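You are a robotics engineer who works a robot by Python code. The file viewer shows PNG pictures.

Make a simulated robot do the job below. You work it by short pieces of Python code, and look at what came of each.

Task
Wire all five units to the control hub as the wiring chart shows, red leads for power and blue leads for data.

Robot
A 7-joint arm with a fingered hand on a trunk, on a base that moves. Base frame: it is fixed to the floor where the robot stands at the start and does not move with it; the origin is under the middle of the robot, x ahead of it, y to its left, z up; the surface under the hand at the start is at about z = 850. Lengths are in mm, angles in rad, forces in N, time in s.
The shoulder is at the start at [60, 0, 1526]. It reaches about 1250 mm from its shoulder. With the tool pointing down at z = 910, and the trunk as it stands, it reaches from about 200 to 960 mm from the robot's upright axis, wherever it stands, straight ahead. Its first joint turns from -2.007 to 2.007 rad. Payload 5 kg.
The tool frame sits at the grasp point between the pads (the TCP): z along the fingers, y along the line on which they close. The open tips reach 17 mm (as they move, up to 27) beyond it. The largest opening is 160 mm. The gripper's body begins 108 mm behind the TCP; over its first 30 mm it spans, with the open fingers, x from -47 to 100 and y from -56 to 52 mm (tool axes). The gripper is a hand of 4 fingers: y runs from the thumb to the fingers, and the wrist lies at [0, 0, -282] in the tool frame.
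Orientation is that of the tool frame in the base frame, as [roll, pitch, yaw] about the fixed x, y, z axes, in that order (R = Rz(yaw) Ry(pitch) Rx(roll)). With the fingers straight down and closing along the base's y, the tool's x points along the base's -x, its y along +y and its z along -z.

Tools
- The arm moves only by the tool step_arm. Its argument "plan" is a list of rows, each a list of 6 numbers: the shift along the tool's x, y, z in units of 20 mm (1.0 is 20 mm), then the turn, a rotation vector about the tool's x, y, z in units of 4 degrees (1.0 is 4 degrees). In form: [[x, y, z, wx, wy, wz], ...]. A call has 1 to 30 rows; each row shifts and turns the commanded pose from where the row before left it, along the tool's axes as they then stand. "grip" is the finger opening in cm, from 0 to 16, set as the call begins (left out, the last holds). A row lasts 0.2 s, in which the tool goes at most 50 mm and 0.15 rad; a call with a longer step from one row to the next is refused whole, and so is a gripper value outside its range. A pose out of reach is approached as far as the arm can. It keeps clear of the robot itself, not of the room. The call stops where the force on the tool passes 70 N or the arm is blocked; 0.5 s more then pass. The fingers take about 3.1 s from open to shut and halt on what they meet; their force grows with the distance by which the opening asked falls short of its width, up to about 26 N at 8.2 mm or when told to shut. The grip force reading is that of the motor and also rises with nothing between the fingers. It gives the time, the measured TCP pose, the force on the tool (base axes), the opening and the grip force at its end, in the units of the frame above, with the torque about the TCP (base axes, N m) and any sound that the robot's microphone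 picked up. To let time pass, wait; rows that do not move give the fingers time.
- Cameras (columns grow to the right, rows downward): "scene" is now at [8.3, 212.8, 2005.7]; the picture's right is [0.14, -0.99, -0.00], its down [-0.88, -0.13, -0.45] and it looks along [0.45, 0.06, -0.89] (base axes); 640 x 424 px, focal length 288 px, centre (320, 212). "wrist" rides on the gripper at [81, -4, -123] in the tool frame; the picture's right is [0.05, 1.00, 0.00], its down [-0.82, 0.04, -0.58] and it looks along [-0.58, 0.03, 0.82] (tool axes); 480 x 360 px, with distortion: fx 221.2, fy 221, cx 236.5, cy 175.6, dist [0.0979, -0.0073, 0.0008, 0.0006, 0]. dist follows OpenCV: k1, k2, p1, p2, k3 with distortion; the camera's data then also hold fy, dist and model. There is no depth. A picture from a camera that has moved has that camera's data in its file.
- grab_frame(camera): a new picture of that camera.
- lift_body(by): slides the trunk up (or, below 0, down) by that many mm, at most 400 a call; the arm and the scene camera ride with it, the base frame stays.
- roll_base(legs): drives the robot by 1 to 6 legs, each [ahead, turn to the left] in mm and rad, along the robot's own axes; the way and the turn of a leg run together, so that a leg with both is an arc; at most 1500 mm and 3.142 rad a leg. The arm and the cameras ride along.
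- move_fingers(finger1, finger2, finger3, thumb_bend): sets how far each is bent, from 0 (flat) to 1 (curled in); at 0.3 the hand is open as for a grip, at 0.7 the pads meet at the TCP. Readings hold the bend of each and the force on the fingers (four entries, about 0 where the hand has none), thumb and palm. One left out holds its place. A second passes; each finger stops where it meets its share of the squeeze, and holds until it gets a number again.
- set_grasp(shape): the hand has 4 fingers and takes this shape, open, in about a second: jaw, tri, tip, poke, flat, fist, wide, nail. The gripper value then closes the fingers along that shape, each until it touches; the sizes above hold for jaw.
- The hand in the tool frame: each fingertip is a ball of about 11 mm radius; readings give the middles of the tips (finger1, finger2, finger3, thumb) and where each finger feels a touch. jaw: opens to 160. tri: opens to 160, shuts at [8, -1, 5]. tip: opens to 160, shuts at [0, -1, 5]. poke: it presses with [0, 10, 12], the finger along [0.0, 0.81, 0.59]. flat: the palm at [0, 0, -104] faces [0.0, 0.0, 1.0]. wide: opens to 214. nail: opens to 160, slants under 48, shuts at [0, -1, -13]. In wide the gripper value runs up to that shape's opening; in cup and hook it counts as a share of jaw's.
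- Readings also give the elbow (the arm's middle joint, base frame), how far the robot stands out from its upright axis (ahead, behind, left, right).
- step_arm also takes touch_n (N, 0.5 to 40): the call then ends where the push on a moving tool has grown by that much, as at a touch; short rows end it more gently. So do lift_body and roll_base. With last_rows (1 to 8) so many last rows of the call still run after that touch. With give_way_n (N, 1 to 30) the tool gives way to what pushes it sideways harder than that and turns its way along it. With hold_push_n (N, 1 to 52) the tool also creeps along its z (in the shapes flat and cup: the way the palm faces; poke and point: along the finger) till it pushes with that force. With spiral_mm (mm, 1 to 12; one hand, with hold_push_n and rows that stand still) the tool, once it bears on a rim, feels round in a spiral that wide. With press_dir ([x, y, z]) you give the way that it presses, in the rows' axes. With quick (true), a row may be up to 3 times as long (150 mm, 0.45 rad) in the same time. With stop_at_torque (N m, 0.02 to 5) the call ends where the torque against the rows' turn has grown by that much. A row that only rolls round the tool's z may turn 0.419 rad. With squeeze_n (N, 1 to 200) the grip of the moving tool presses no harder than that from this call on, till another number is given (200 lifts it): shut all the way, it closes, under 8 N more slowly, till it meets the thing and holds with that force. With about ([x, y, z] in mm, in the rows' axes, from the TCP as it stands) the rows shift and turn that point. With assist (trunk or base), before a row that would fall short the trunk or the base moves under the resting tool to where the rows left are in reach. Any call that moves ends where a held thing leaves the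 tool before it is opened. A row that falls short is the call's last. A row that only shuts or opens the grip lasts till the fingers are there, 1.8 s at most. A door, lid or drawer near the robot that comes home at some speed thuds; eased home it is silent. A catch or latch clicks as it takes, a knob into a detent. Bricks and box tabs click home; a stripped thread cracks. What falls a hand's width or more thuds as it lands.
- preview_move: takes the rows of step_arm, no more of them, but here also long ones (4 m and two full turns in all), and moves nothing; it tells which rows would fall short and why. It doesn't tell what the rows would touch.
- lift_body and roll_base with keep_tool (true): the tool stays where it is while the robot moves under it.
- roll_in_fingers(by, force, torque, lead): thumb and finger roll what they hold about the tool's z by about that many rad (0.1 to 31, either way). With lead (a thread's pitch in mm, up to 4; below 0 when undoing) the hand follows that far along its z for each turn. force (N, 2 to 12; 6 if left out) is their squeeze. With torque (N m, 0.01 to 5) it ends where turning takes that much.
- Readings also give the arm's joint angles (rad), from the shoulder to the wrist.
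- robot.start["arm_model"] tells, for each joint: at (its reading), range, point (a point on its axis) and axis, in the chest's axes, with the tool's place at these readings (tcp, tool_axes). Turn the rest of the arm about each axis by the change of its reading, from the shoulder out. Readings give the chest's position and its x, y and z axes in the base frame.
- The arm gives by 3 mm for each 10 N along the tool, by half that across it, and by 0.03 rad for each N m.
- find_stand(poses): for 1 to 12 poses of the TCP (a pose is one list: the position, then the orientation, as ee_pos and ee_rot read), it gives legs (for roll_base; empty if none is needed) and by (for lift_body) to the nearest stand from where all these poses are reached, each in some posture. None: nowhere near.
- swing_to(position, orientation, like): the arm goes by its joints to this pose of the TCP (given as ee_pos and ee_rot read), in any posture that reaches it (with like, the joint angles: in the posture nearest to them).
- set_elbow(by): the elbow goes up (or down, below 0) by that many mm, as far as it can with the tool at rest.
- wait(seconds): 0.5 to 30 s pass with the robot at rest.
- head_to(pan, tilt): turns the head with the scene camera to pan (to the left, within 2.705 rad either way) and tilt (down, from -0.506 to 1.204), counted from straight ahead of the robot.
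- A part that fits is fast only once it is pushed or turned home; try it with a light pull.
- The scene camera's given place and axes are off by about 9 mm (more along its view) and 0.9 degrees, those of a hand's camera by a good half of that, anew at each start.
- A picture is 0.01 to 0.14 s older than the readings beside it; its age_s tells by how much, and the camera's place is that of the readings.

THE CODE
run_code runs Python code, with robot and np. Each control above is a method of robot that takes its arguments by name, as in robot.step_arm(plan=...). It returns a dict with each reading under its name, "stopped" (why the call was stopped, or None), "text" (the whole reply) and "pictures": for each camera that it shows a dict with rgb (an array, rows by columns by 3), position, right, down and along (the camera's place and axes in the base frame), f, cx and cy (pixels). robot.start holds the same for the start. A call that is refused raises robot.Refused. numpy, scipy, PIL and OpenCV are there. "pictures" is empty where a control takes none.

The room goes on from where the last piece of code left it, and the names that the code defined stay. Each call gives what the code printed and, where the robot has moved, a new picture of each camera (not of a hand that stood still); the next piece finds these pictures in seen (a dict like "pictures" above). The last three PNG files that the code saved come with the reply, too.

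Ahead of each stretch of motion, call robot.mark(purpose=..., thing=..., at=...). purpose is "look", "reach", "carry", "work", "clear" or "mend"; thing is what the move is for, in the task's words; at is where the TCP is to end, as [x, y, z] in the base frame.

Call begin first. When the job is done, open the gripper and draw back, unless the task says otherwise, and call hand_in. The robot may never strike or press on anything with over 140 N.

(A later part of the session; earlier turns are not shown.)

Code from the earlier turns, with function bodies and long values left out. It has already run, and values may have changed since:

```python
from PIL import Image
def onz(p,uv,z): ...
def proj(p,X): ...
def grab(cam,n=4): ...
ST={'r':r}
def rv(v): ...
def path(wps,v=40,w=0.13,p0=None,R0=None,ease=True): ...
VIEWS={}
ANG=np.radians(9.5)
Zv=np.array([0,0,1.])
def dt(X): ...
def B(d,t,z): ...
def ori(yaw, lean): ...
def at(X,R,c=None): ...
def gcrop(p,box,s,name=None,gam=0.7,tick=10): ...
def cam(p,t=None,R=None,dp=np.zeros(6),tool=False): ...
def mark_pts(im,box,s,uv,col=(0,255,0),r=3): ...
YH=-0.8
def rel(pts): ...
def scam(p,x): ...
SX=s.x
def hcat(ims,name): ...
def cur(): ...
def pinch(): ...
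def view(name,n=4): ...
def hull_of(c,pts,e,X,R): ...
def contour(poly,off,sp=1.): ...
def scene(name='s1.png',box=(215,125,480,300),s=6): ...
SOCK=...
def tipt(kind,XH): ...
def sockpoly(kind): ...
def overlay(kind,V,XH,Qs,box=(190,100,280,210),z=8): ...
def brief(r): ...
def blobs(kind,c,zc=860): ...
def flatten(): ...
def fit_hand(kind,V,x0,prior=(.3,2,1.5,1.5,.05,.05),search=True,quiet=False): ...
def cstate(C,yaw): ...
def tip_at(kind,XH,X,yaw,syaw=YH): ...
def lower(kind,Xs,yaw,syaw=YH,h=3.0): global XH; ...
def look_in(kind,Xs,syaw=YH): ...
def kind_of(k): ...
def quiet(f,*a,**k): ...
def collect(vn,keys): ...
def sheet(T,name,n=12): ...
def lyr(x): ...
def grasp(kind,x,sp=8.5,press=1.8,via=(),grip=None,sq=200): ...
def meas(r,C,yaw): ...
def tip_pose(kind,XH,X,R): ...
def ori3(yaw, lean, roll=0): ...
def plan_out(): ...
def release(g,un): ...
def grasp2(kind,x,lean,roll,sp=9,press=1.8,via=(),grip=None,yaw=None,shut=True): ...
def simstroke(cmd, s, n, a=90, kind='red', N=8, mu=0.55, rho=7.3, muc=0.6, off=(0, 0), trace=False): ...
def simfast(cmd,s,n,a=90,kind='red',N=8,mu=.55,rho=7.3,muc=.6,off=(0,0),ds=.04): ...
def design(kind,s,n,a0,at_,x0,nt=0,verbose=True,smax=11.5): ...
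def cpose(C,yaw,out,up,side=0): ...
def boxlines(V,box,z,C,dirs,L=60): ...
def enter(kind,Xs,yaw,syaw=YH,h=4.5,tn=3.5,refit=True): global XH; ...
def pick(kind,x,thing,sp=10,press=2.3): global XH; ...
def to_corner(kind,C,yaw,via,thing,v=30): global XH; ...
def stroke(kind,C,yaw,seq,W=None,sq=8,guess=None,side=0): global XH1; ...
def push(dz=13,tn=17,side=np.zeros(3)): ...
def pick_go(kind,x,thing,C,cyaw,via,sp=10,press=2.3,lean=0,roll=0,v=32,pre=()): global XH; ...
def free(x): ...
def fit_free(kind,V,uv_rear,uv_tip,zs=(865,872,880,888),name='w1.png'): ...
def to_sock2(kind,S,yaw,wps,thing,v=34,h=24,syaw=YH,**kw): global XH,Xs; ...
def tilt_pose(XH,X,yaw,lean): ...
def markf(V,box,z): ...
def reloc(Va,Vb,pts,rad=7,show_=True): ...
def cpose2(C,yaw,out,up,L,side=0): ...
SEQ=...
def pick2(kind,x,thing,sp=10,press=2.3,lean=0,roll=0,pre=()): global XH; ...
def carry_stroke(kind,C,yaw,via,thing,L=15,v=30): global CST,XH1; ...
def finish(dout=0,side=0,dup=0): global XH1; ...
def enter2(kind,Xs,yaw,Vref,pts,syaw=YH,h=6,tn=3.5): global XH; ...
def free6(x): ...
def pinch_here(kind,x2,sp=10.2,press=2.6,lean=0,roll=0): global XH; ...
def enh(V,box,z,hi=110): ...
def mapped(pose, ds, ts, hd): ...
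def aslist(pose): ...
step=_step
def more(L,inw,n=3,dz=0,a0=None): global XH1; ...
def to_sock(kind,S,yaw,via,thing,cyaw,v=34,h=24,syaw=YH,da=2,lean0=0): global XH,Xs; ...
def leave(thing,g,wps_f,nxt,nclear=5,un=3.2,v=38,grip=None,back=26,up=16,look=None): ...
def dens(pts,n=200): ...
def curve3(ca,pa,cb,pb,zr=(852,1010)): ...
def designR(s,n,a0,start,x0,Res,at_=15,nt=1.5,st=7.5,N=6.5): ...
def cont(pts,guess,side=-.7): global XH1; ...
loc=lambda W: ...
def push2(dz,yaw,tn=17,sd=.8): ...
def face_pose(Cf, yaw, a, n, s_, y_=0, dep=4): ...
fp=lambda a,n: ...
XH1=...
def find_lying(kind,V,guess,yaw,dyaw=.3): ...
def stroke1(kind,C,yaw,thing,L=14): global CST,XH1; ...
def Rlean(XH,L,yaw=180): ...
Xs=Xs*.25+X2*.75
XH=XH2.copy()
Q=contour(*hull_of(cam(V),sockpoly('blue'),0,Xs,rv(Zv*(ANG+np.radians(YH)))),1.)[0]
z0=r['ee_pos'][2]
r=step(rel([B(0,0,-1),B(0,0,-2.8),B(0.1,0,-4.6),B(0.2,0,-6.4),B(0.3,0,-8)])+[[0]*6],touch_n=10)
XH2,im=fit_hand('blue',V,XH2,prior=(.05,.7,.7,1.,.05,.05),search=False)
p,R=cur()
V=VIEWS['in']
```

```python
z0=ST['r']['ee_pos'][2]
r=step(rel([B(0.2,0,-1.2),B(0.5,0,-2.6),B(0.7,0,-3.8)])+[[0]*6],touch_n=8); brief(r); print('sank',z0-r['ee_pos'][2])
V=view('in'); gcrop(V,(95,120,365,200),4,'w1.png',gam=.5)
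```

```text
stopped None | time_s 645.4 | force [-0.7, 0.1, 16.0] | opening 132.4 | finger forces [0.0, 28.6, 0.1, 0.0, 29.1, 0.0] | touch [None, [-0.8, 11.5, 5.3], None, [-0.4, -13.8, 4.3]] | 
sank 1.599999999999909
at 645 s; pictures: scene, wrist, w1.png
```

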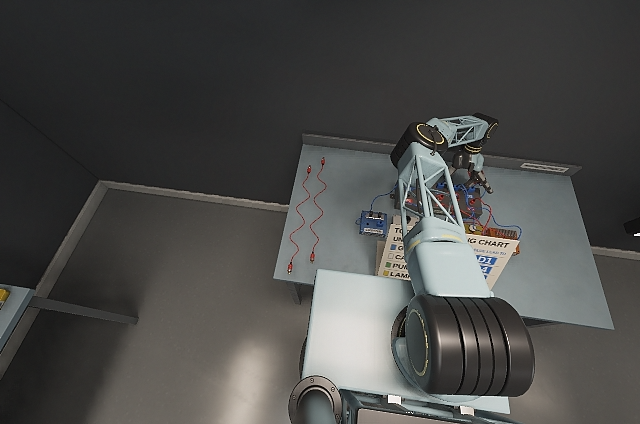

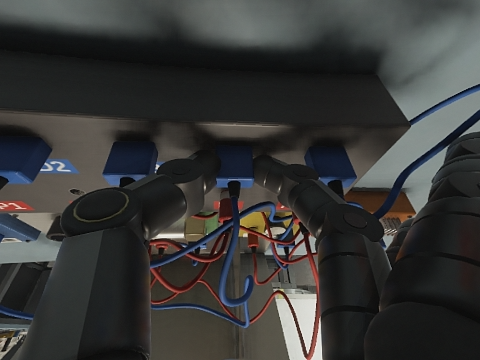

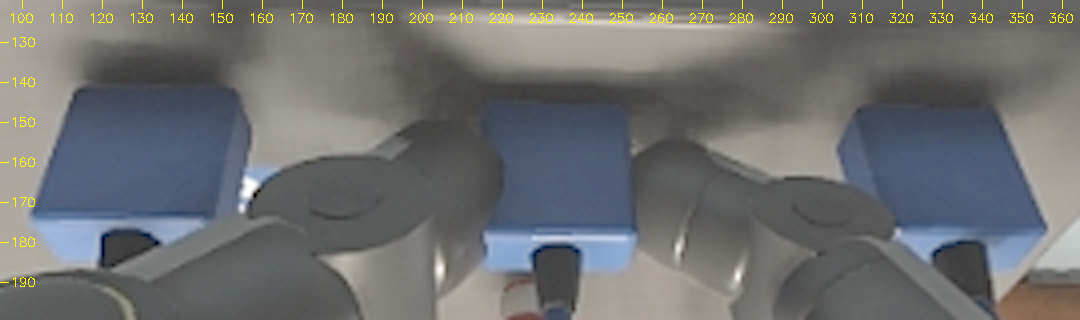

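```python
S=grab('scene',4); c=scam(S,SX); print(blobs('red',c))
gcrop(S,(270,140,420,290),6,'w1.png')
```

```text
[array([616.05, -23.17, 860.  ])]
at 645 s; pictures: w1.png
```

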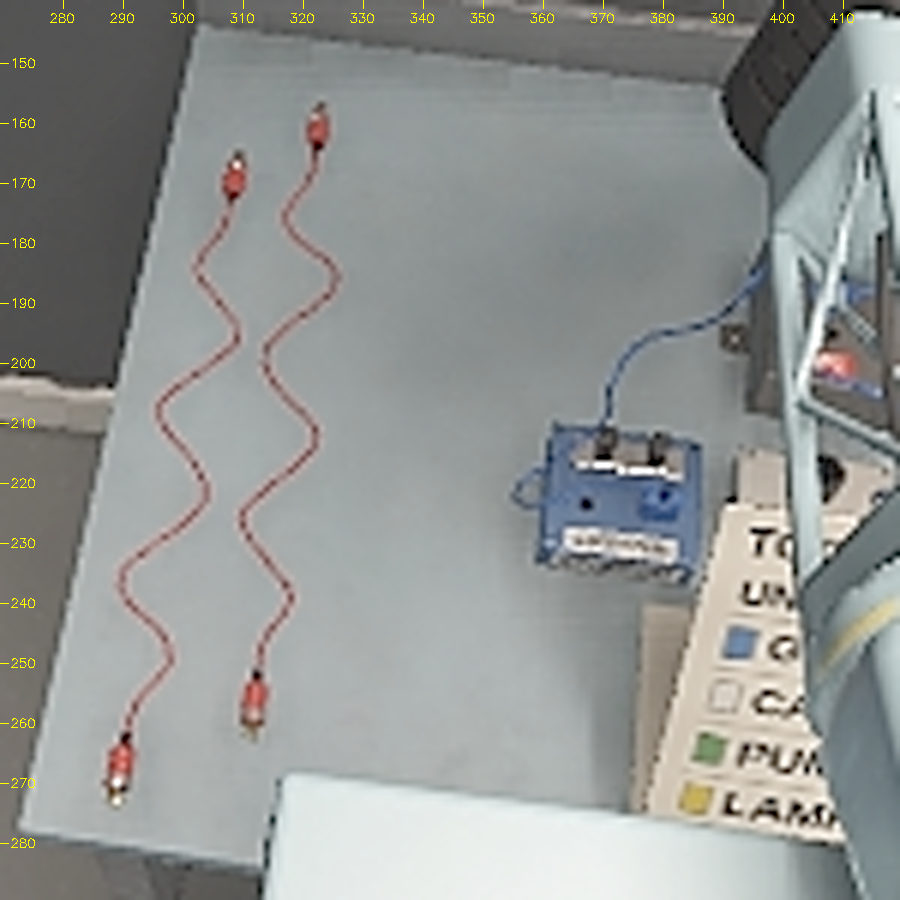

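```python
for uv in[(312,255.5),(289.6,266.6),(322.6,161),(308.6,169.2)]: print(dt(onz(c,np.array(uv,float),858)))
P0=B(*pinch()); p,R=cur(); first=at(P0+Zv*(2.5+28)-R[:,2]*14,R)
wps=[at(B(765,200,1070),ori(172,12)),at(B(680,440,1130),ori(105,3)),at(B(560,660,1070),ori(35,0)),at(B(430,722,975),ori(3,0)),at(B(412,724,918),ori(0,0))]
rows,poses=path([first]+wps,v=42); print(len(rows))
print(robot.preview_move(plan=rows[:30])['text'][:600])
print(ST['r']['joint angles'],ST['r']['elbow'])
```

```text
[406.82 722.99 858.  ]
[348.13 806.   858.  ]
[887.42 742.65 858.  ]
[830.26 802.81 858.  ]
30
every row is in reach
fingertips at the last pose, as now bent (base frame): [[238.0, 900.0, 933.0], [285.0, 802.0, 913.0], [297.0, 913.0, 935.0], [291.0, 764.0, 916.0]]
[-0.103, 1.84, -1.248, 0.927, -1.843, -1.367, -2.337] [491.2, 539.6, 1383.1]
at 645 s; pictures: scene, wrist
```

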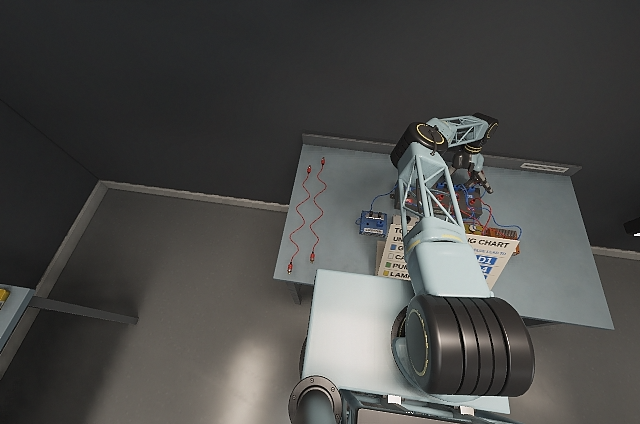

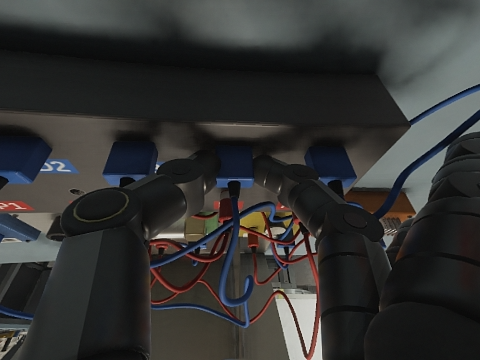

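```python
wps=[at(B(765,200,1070),ori(172,12)),at(B(680,440,1130),ori(105,3)),at(B(560,660,1070),ori(35,0)),at(B(430,722,975),ori(3,0)),at(B(411,723.5,918),ori(0,0))]
r=leave('blue lead of the CAMERA',3.2,wps,'red lead for the CAMERA',un=4.2,back=14,up=28,v=42,grip=2.5,look=B(695,400,1125))
if r:
    V=view('n'); x,im=find_lying('red',V,np.array([407,723.]),-180); Image.fromarray(im).save('w0.png')
    gcrop(VIEWS['way'],(60,20,420,300),3,'w1.png',gam=.7,tick=20)
```

```text
stopped None | time_s 647.5 | force [-0.7, -0.5, 5.7] | mean force [0.99, -0.49, 5.62] | opening 33.8 | finger forces [0.0, 2.2, 0.0, 0.1, 6.1, 0.0] | touch [None, [1.2, 54.0, -6.7], None, [7.3, -31.8, 17.2]] | 
stopped None | time_s 654.4 | force [0.3, -0.2, 0.2] | opening 24.7 | finger forces [0.0, 0.0, 0.0, 0.1, 0.1, 0.0] | 
[-1.501, 1.513, -0.717, 2.145, -1.07, -0.845, 0.768] [-0.4, 948.6, 1523.5] [411.69 722.9  914.34]
lying red rear d=418.5 t=724.1 heading -177.6 dz -0.1 rms 0.06 res 0.14
at 654 s; pictures: scene, wrist, w0.png, w1.png
```

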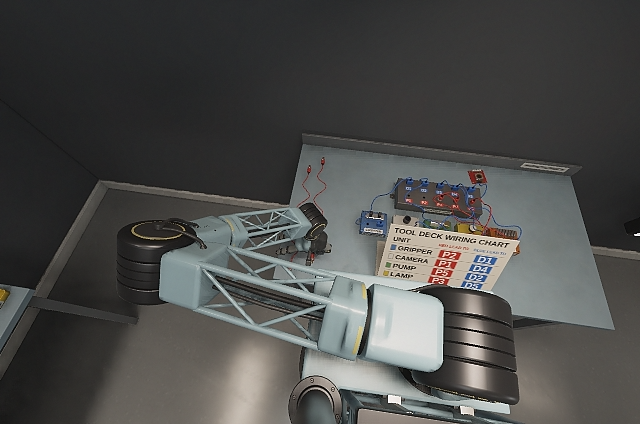

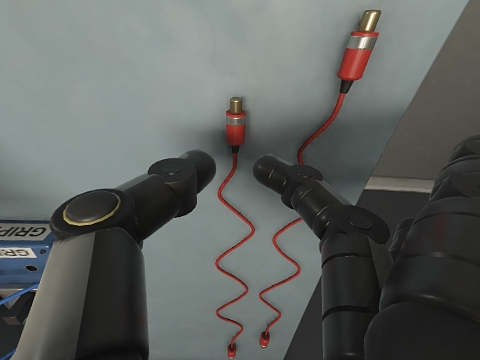

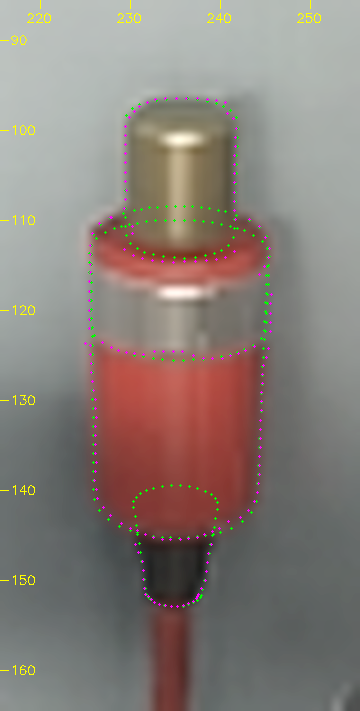

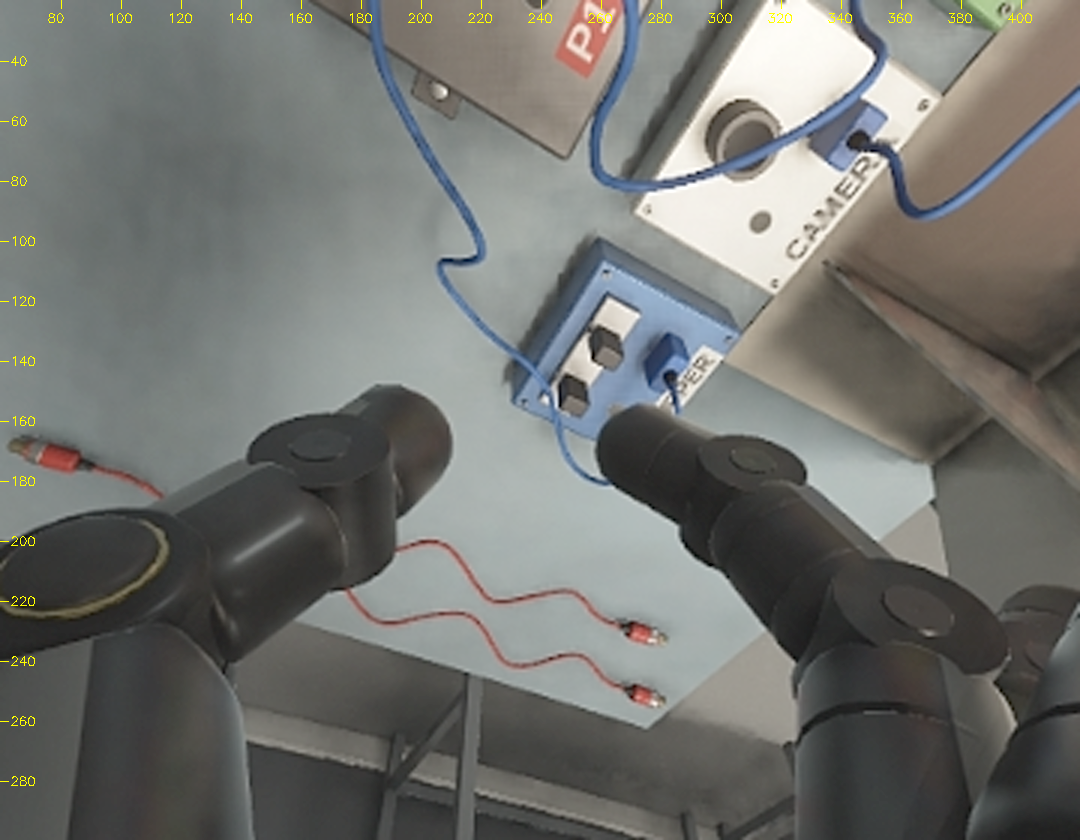

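```python
c=scene('s1.png',(345,160,530,255),6)
V=VIEWS['way']; print(dt(V['tp'])); gcrop(V,(0,0,480,360),2,'w1.png',gam=.7,tick=40)
print(SEQ['red'])
```

```text
[ 695.01  405.9  1128.81]
([(1, 15, 1), (3, 11.8, 0.9), (5.4, 9.4, 0.75), (7.8, 7.2, 0.6), (10, 5.2, 0.45)], [(10.3, 3, 0.3), (10, 0.7, 0.15), (9.3, -1.6, 0), (8.5, -3.8, 0)])
at 654 s; pictures: s1.png, w1.png
```

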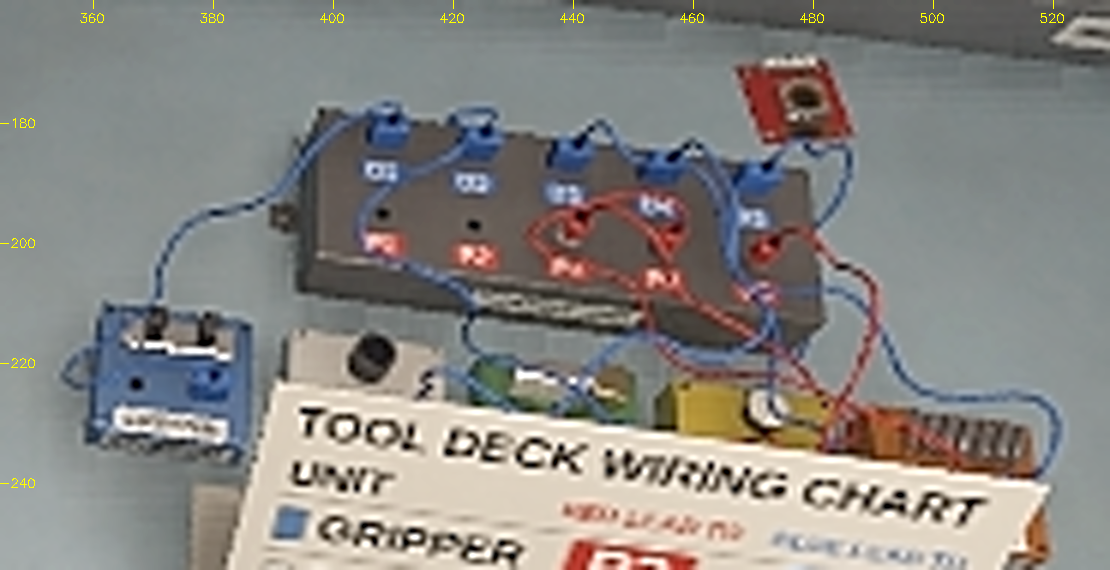

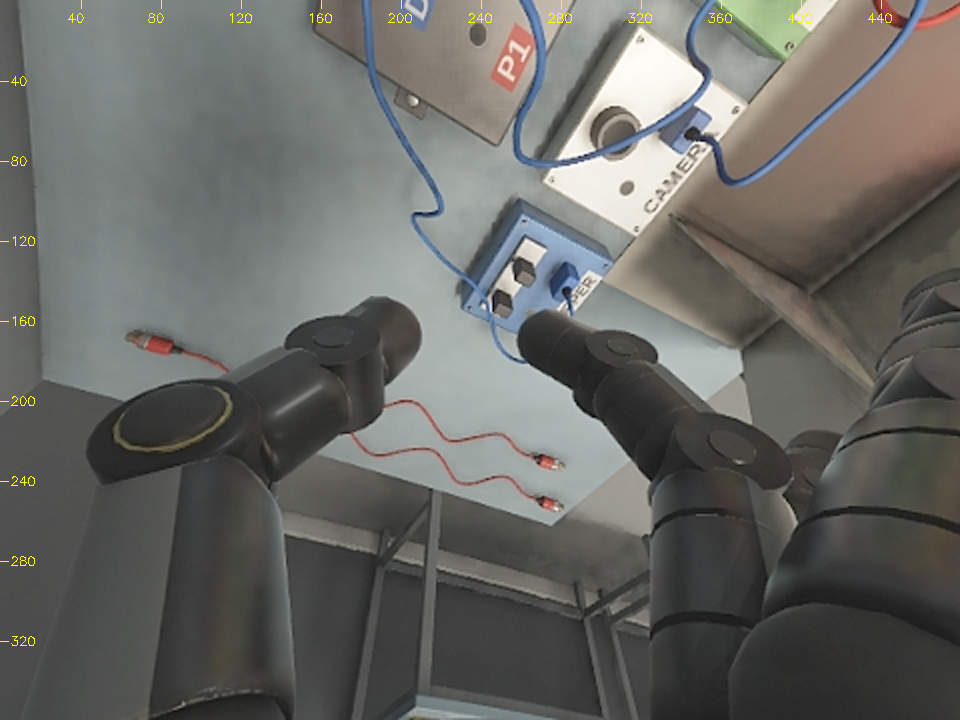

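```python
G1b=B(535.6,540.6,887)-ori(-25,0)[:,1]*1.6
print(dt(G1b),ST['r']['fingertips'])
TH='red lead for the CAMERA'
r=pick2('red',x,TH,sp=10.4,press=2.6)
if r: r=carry_stroke('red',G1b,-25,[at(B(455,655,945),ori(-10,5)),at(B(505,570,955),ori(-22,12))],TH,L=14)
```

```text
[534.92 539.15 887.  ] [[30.2, 124.7, -15.3], [-0.1, 22.3, 6.6], [-30.4, 125.6, -15.0], [0.2, -25.0, 3.2]]
at [407.9  723.95 870.38] [-0.4, 0.0, -0.1]
lying red rear d=418.4 t=723.9 heading -177.8 dz 0.3 rms 0.06 res 0.23
corr [ 0.08 -0.11  0.  ]
bench at [407.74 724.27 864.17] [None, [0.4, 21.4, 20.0], None, [0.9, -28.2, 18.4]] True
stopped None | time_s 658.7 | force [1.0, -2.4, 6.8] | mean force [0.59, -2.5, 8.64] | opening 11.4 | finger forces [0.0, 23.1, 0.1, 0.0, 28.1, 0.1] | touch [None, [0.3, 5.7, 6.4], None, [0.1, -13.1, 9.3]] | 
held 90.18113472837965 [ 9.54  5.11 -1.71] [0.22 0.  ]
stopped None | time_s 662.9 | force [-2.7, -0.9, 1.5] | opening 10.3 | finger forces [0.0, 6.0, 0.0, 0.0, 6.2, 0.1] | touch [None, [-1.3, 6.2, 4.7], None, [-2.0, -10.0, 5.5]] | 
[0.4, 11.2, 4.9] [0.5, -15.8, 3.2] [-1.157, 1.662, -0.78, 2.11, -0.916, -0.899, 0.791]
in hand a=60.8 s=7.9 n=2.6 y=-1.6 yaw=1.1 roll=-0.0 (sd a 1.2, res 0.16)
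at 663 s; pictures: scene, wrist, w0.png, w1.png
```

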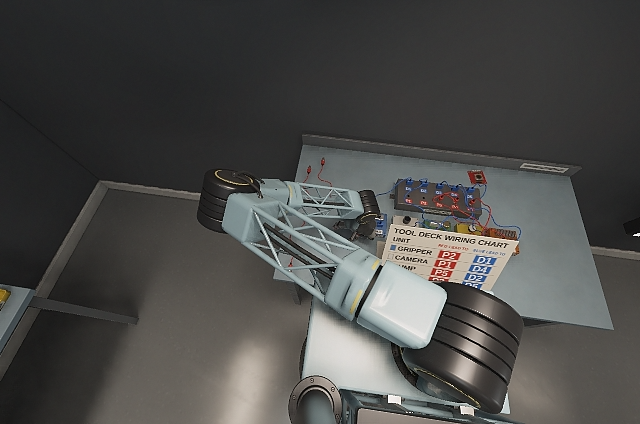

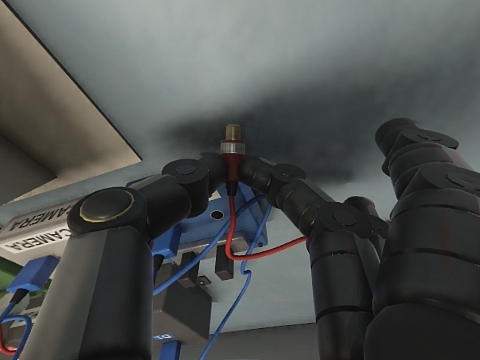

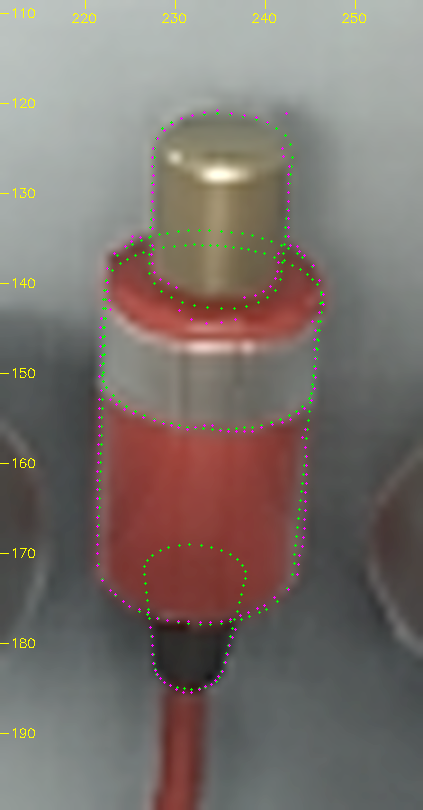

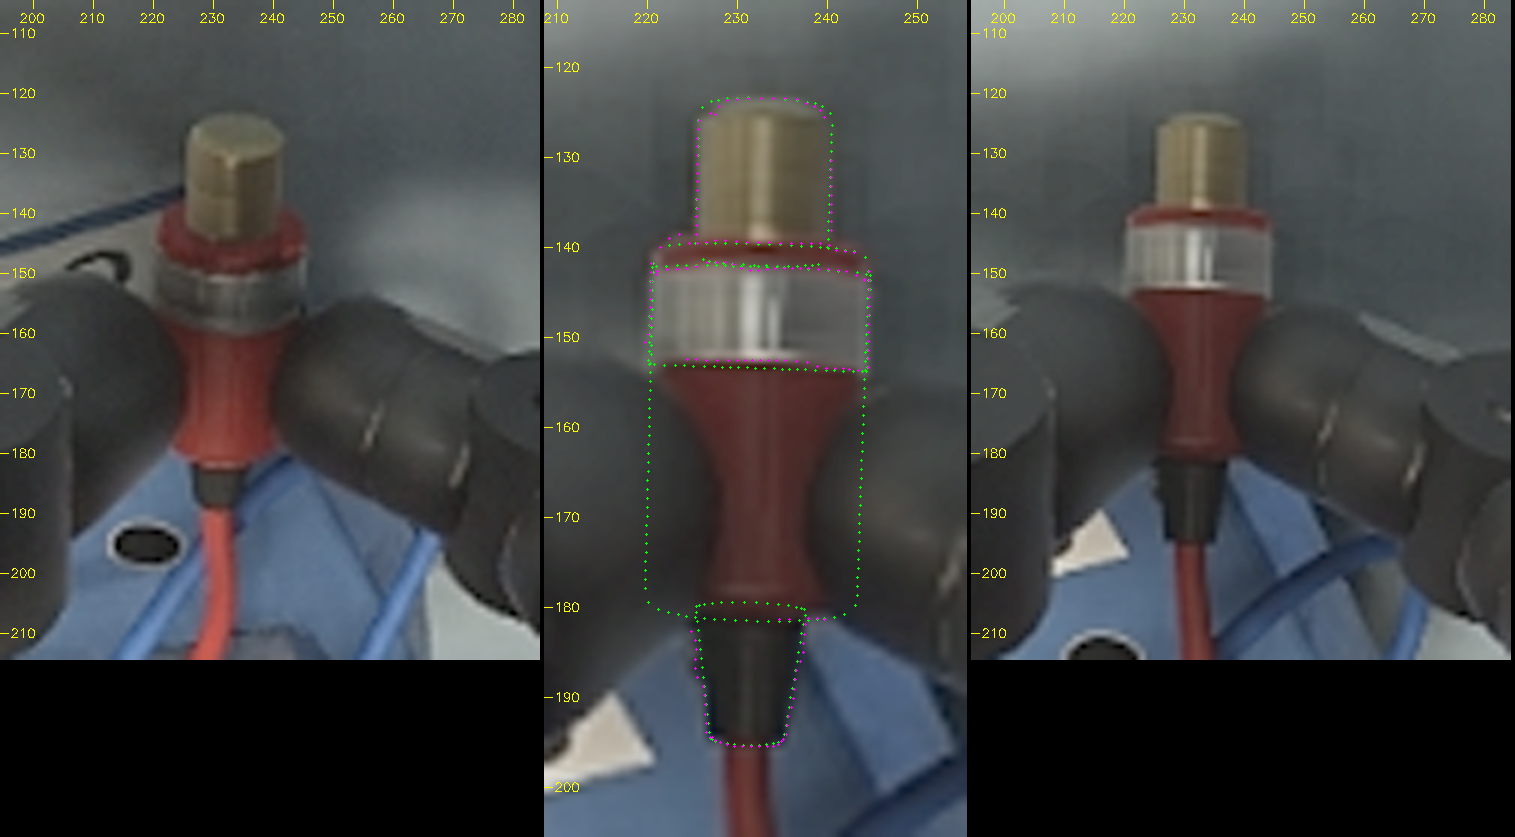

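```python
V=VIEWS['c1']; c=cam(V); box=(195,150,285,230); im=gcrop(V,box,10,gam=.6)
G=B(535.6,540.6,887); e1=rv(Zv*(ANG+np.radians(YH)))
pts=np.array([G+e1[:,0]*k for k in np.arange(0,40,2)]+[G-e1[:,1]*k for k in np.arange(0,40,2)]+[G-Zv*k for k in np.arange(0,30,2)])
mark_pts(im,box,10,proj(c,pts),r=1); Image.fromarray(im).save('w1.png')
p,R=cur(); print(R.T@(G-p), XH1)
```

```text
[-10.21  -0.3    9.99] [ 1.06  7.91  2.57 -1.6   0.02 -0.  ]
at 663 s; pictures: w1.png
```

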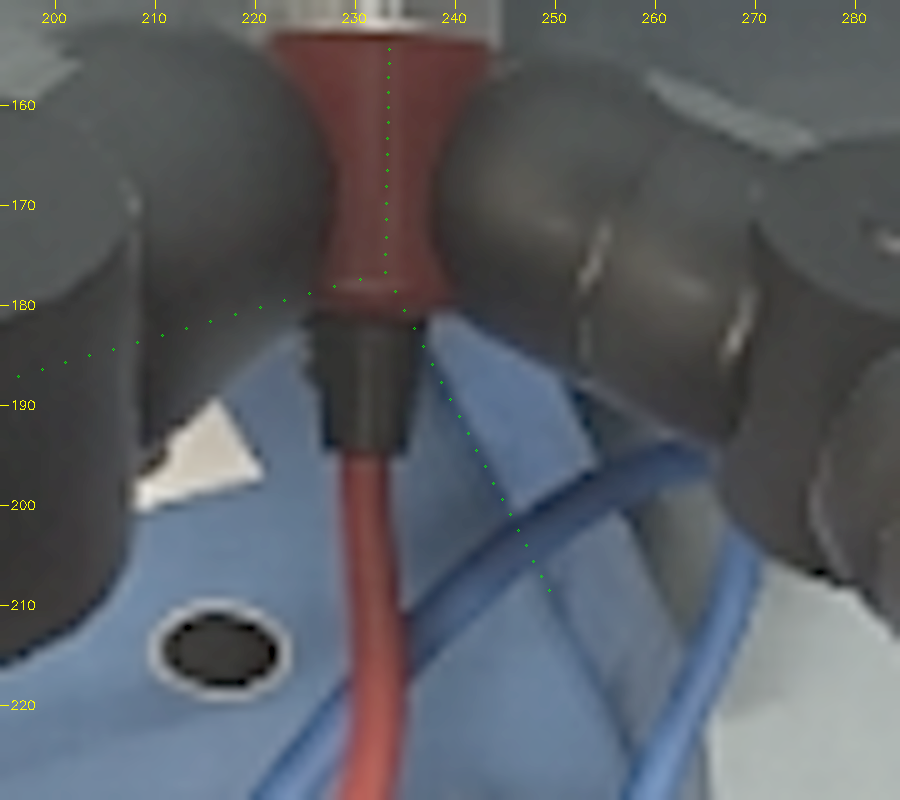

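```python
r=finish(dout=-.7,side=.2)
```

```text
stopped None | time_s 665.4 | force [-4.4, 0.7, 2.9] | opening 7.8 | finger forces [0.0, 6.9, 0.0, 0.1, 7.6, 0.1] | touch [None, [-0.2, 6.9, 4.7], None, [0.0, -9.1, 3.9]] | 
measured P out 7.9 up -3.4 side 2.2
[0.1, 12.4, 5.8] [0.5, -15.8, 3.2]
in hand a=11.2 s=5.5 n=-0.5 y=-0.7 yaw=5.5 roll=0.0 (sd a 1.2, res 0.23)
at 665 s; pictures: scene, wrist, w1.png
```

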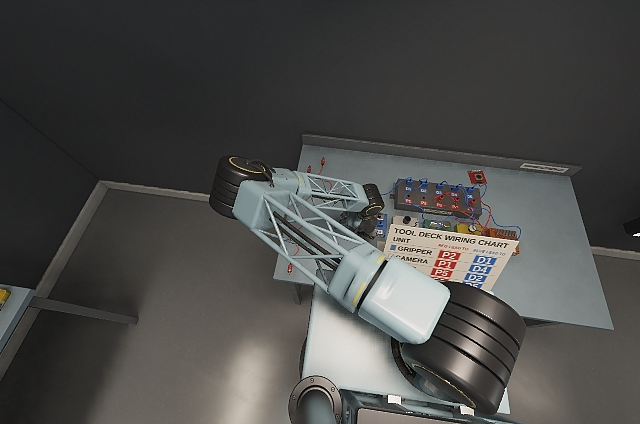

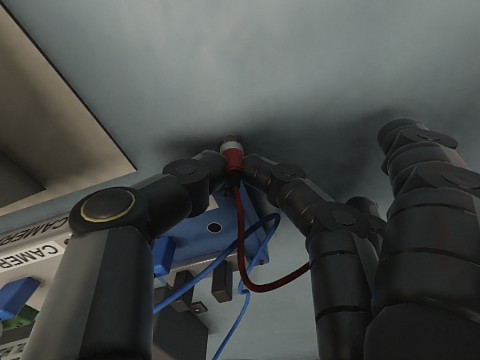

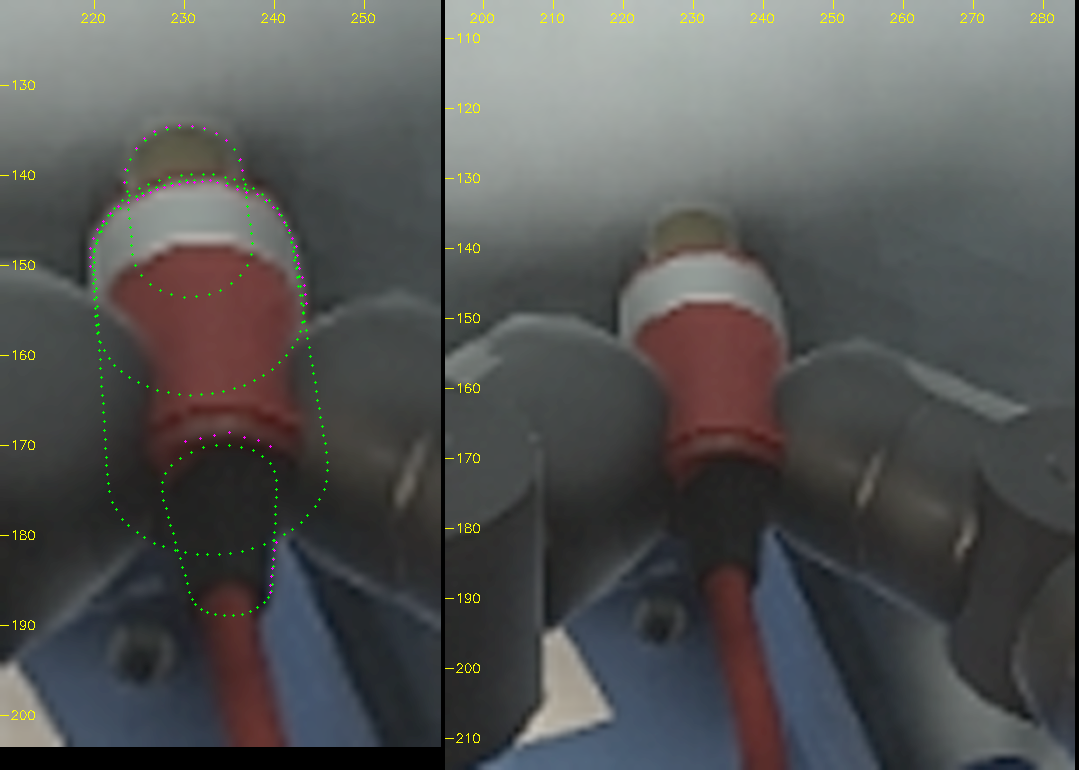

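```python
cw=cam(VIEWS['way'])
print('strut foot',dt(onz(cw,np.array([335.,107.5]),856)),'lens',dt(onz(cw,np.array([308.,68]),910)),'CP',dt(onz(cw,np.array([313.,94]),887)))
for uv in[(360,122),(400,160),(440,200)]:
    print(uv,[dt(onz(cw,np.array(uv,float),z)).round(0).tolist() for z in(856,900,950,1000)])
# pump's blue lead by wrist + scene
Sx=grab('scene',4); cs=scam(Sx,SX)
pb=np.array([(422,184.5),(415,187.5),(408,191),(405,196),(405.5,200),(410,203.5),(417,206.5),(423,210),(422.3,215),(426,219.5),(434,222)],float)
curve3(cw,[(266,5),(270,30),(265,48),(259,65),(262,78),(275,82),(300,75),(325,64),(350,45),(352,30),(345,12)],cs,pb,zr=(880,1060))
```

```text
strut foot [503.91 380.98 856.  ] lens [609.63 348.72 910.  ] CP [569.06 375.66 887.  ]
(360, 122) [[443.0, 381.0, 856.0], [477.0, 375.0, 900.0], [515.0, 368.0, 950.0], [552.0, 360.0, 1000.0]]
(400, 160) [[306.0, 407.0, 856.0], [355.0, 398.0, 900.0], [410.0, 387.0, 950.0], [466.0, 377.0, 1000.0]]
(440, 200) [[130.0, 444.0, 856.0], [199.0, 431.0, 900.0], [277.0, 416.0, 950.0], [355.0, 400.0, 1000.0]]
(266, 5) [([694.0, 320.0, 881.0], np.float64(0.2)), ([710.0, 322.0, 1014.0], np.float64(0.1)), ([710.0, 322.0, 1016.0], np.float64(0.1))]
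(270, 30) [([680.0, 337.0, 911.0], np.float64(0.2)), ([699.0, 333.0, 1022.0], np.float64(0.1))]
(265, 48) [([678.0, 354.0, 927.0], np.float64(0.1)), ([695.0, 346.0, 1014.0], np.float64(0.1))]
(259, 65) [([681.0, 369.0, 958.0], np.float64(0.0)), ([685.0, 366.0, 977.0], np.float64(1.1)), ([690.0, 362.0, 1001.0], np.float64(0.1))]
(262, 78) [([676.0, 375.0, 981.0], np.float64(0.0)), ([676.0, 374.0, 983.0], np.float64(0.1)), ([677.0, 374.0, 986.0], np.float64(0.2)), ([677.0, 373.0, 988.0], np.float64(0.2)), ([678.0, 373.0, 991.0], np.float64(0.2)), ([679.0, 372.0, 993.0], np.float64(0.2)), ([679.0, 372.0, 996.0], np.float64(0.2)), ([680.0, 371.0, 998.0], np.float64(0.1)), ([680.0, 371.0, 1000.0], np.float64(0.1)), ([681.0, 371.0, 1003.0], np.float64(0.1))]
(275, 82) [([659.0, 372.0, 976.0], np.float64(0.0)), ([675.0, 362.0, 1032.0], np.float64(0.1))]
(300, 75) [([639.0, 353.0, 979.0], np.float64(0.1))]
(325, 64) [([626.0, 332.0, 988.0], np.float64(0.1))]
(350, 45) [([617.0, 309.0, 988.0], np.float64(0.1))]
(352, 30) [([607.0, 296.0, 950.0], np.float64(0.0)), ([611.0, 297.0, 959.0], np.float64(0.4)), ([614.0, 298.0, 964.0], np.float64(0.5)), ([616.0, 298.0, 969.0], np.float64(0.6))]
(345, 12) [([616.0, 286.0, 924.0], np.float64(0.1))]
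at 665 s; pictures: none, as the robot has not moved
```

```python
via=[at(B(535,565,985),ori(-12,5)),at(B(590,590,1060),ori(42,8)),at(B(625,500,1085),ori(100,12)),at(B(592,402,1055),ori(133,15)),at(B(568,379,985),ori(137,15))]
r=to_sock('red',B(569.8,376.3,887),137,via,TH+', to its power socket',-25,v=40,da=4)
```

```text
stopped None | time_s 671.3 | force [0.3, 0.5, 0.1] | opening 6.3 | finger forces [0.0, 22.9, 0.1, 0.0, 22.9, 0.1] | touch [None, [0.3, 8.4, 5.3], None, [0.0, -8.1, 3.6]] | 
[[29.4, 95.0, 4.6], [0.1, 12.4, 5.8], [-30.5, 94.9, 4.4], [-0.2, -14.6, 3.5]] [-0.747, 1.833, -1.121, 1.871, -1.381, -1.438, -2.002] [342.5, 807.9, 1381.8]
in hand a=16.6 s=5.6 n=0.6 y=-0.1 yaw=6.2 roll=0.0 (sd a 1.2, res 0.20)
socket [570.07 375.6  887.  ] off map [ 0.27 -0.7 ] yaw -0.8 grow 0.18 n 56 score 6.5
at 672 s; pictures: scene, wrist, w1.png
```

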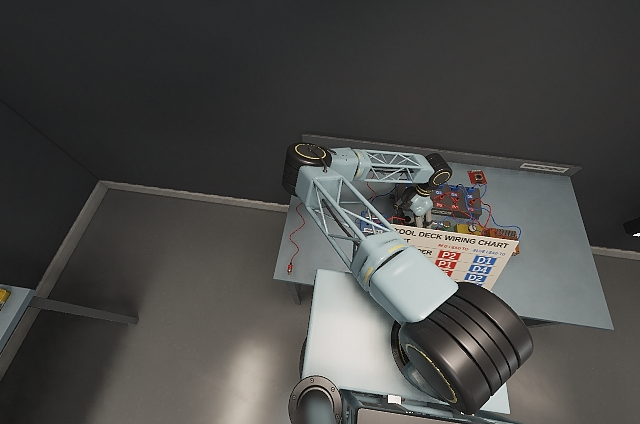

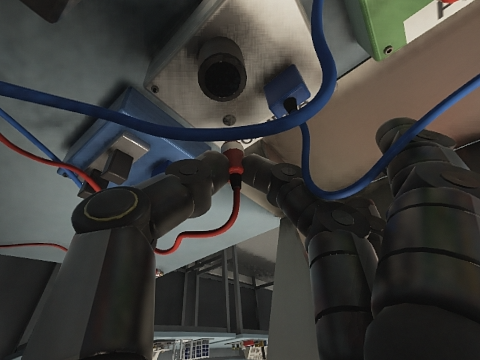

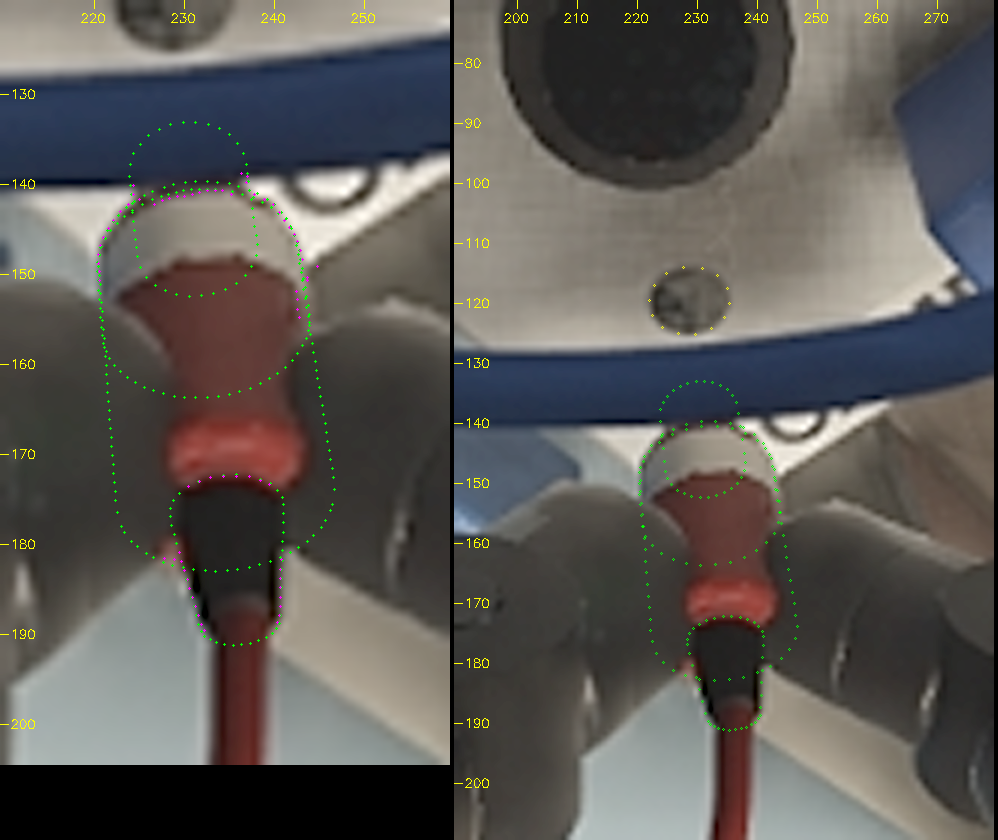

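```python
robot.mark(purpose='work',thing=TH+': plug into its power socket',at=[float(v) for v in tip_at('red',XH,Xs-Zv*10,137)[0]])
r,Xs=enter('red',Xs,137,h=6.5)
```

```text
in hand a=15.5 s=5.8 n=0.6 y=-0.2 yaw=5.9 roll=0.0 (sd a 0.7, res 0.22)
socket [569.98 375.74 887.  ] off map [-0.09  0.14] yaw -0.8 grow 0.32 n 36 score 4.9
correction [ 0.38 -0.83 -4.31]
stopped stopped in row 4: the force on the tool changed by as much as was asked; the commanded pose now lies on the row's line, as far along as the tool got | time_s 674.6 | force [-0.8, -0.6, 1.3] | opening 6.3 | finger forces [0.0, 23.2, 0.0, 0.0, 22.8, 0.1] | touch [None, [-0.3, 7.7, 5.1], None, [0.3, -9.2, 4.2]] | 
in hand a=15.8 s=5.7 n=0.6 y=-0.1 yaw=6.0 roll=0.0 (sd a 0.8, res 0.25)
tip-socket [ 0.09 -0.87 -2.4 ]
at 675 s; pictures: scene, wrist, w1.png
```

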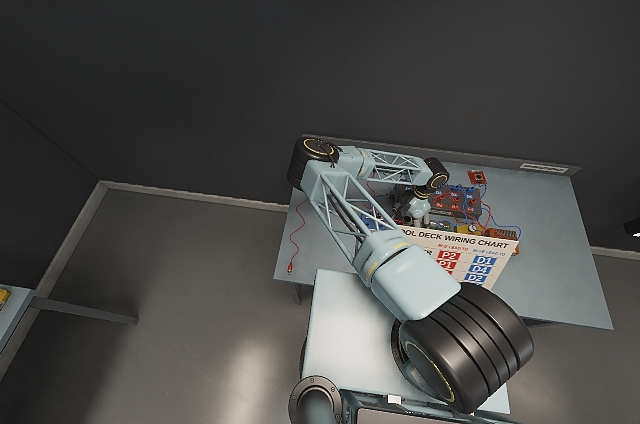

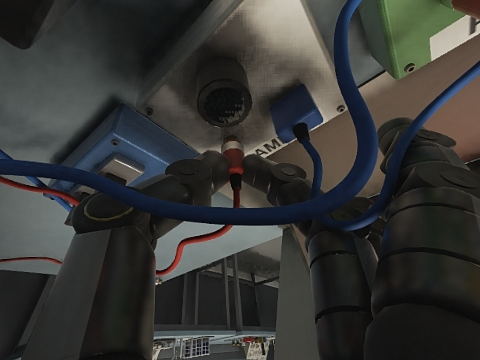

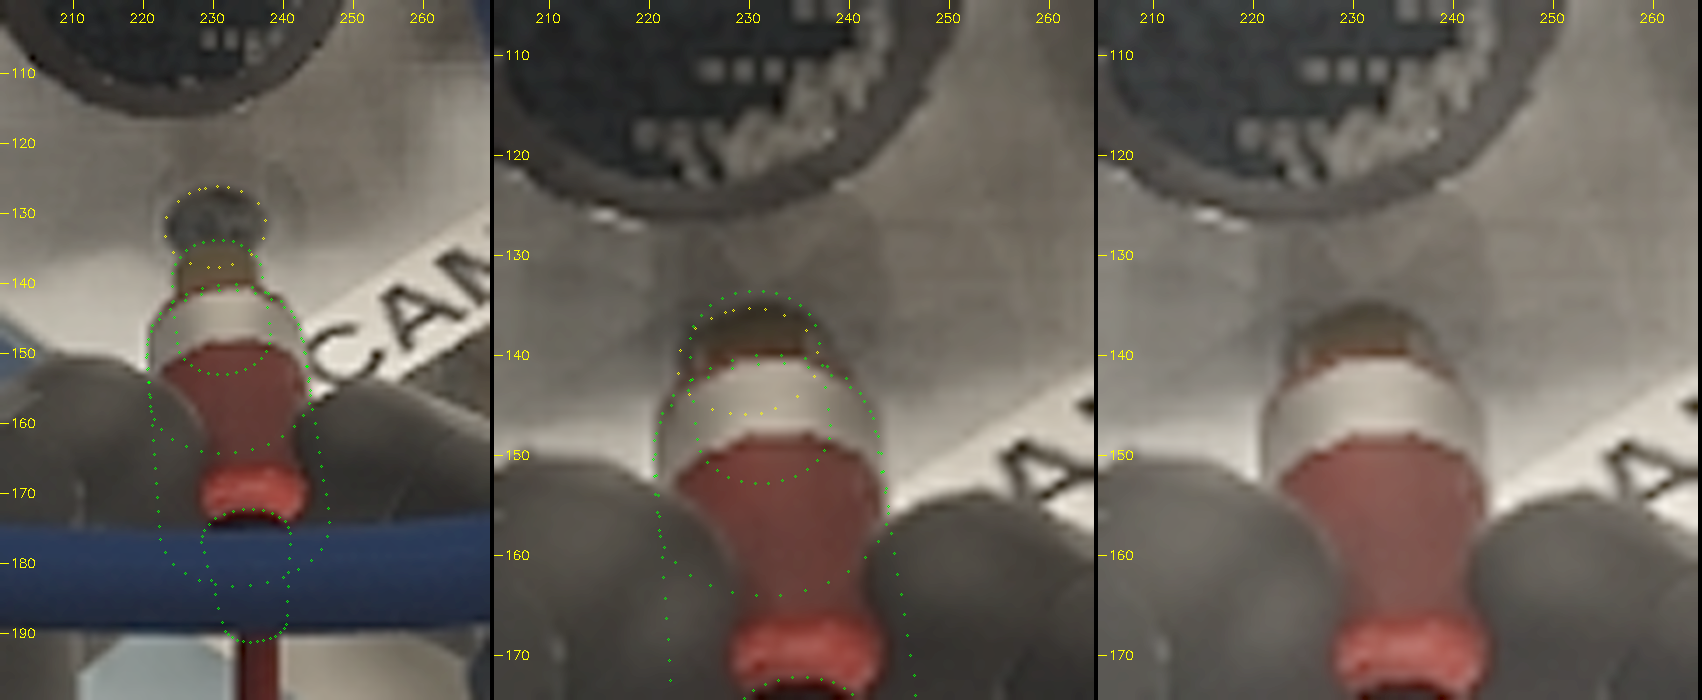

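```python
z0=ST['r']['ee_pos'][2]; r=push2(12,137,tn=17); print('sank',z0-r['ee_pos'][2])
V=VIEWS['in']; XH2,im=fit_hand('red',V,XH,prior=(.05,.7,.7,1.,.05,.001),search=False); p,R=cur(); print('tip-socket',dt(np.array(r['ee_pos'])+R@tipt('red',XH2)[0]-Xs))
```

```text
stopped None | time_s 676.0 | force [0.9, 0.5, 8.8] | opening 6.7 | finger forces [0.0, 25.1, 0.0, 0.0, 26.1, 0.0] | touch [None, [-0.7, 8.0, 5.2], None, [0.3, -8.4, 2.9]] | 
['heard: snap']
[570.24 375.51 906.71] [569.67 375.36 907.65]
sank 10.800000000000068
in hand a=16.4 s=6.0 n=0.9 y=0.1 yaw=7.5 roll=0.0 (sd a 0.9, res 0.10)
tip-socket [ -0.83   0.49 -11.78]
at 676 s; pictures: scene, wrist, w1.png
```

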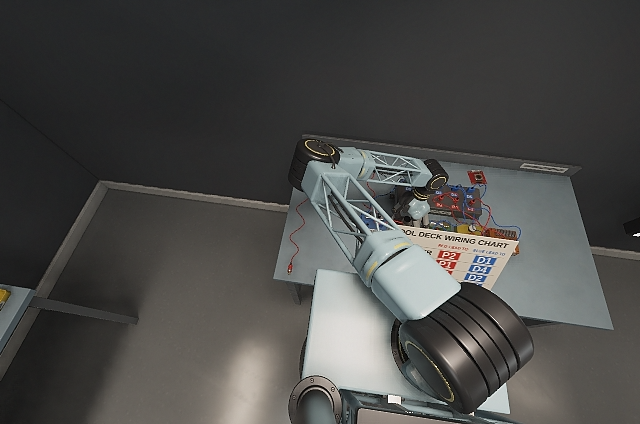

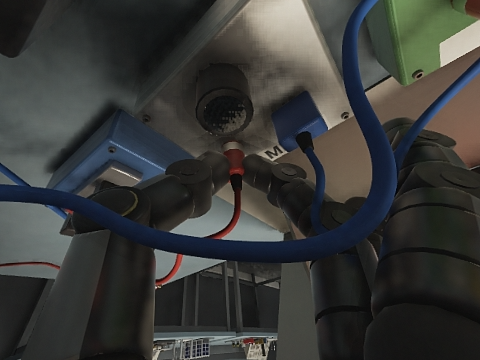

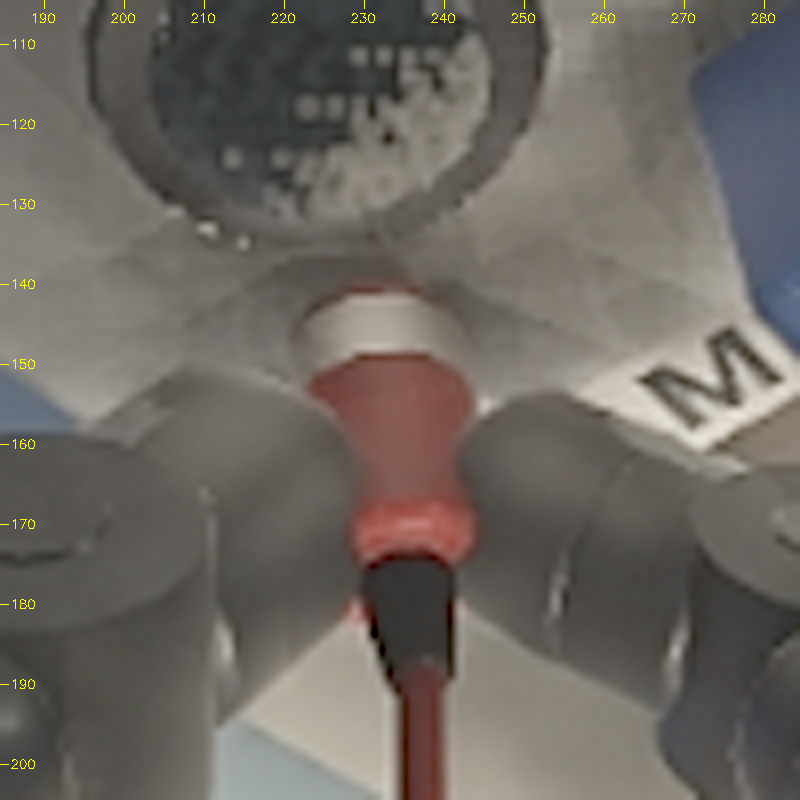

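```python
c=scene('s1.png',(280,130,420,260),7)
gcrop(VIEWS['h'],(0,120,200,280),5,'w1.png',gam=.6,tick=20)
```

```text
at 676 s; pictures: s1.png, w1.png
```

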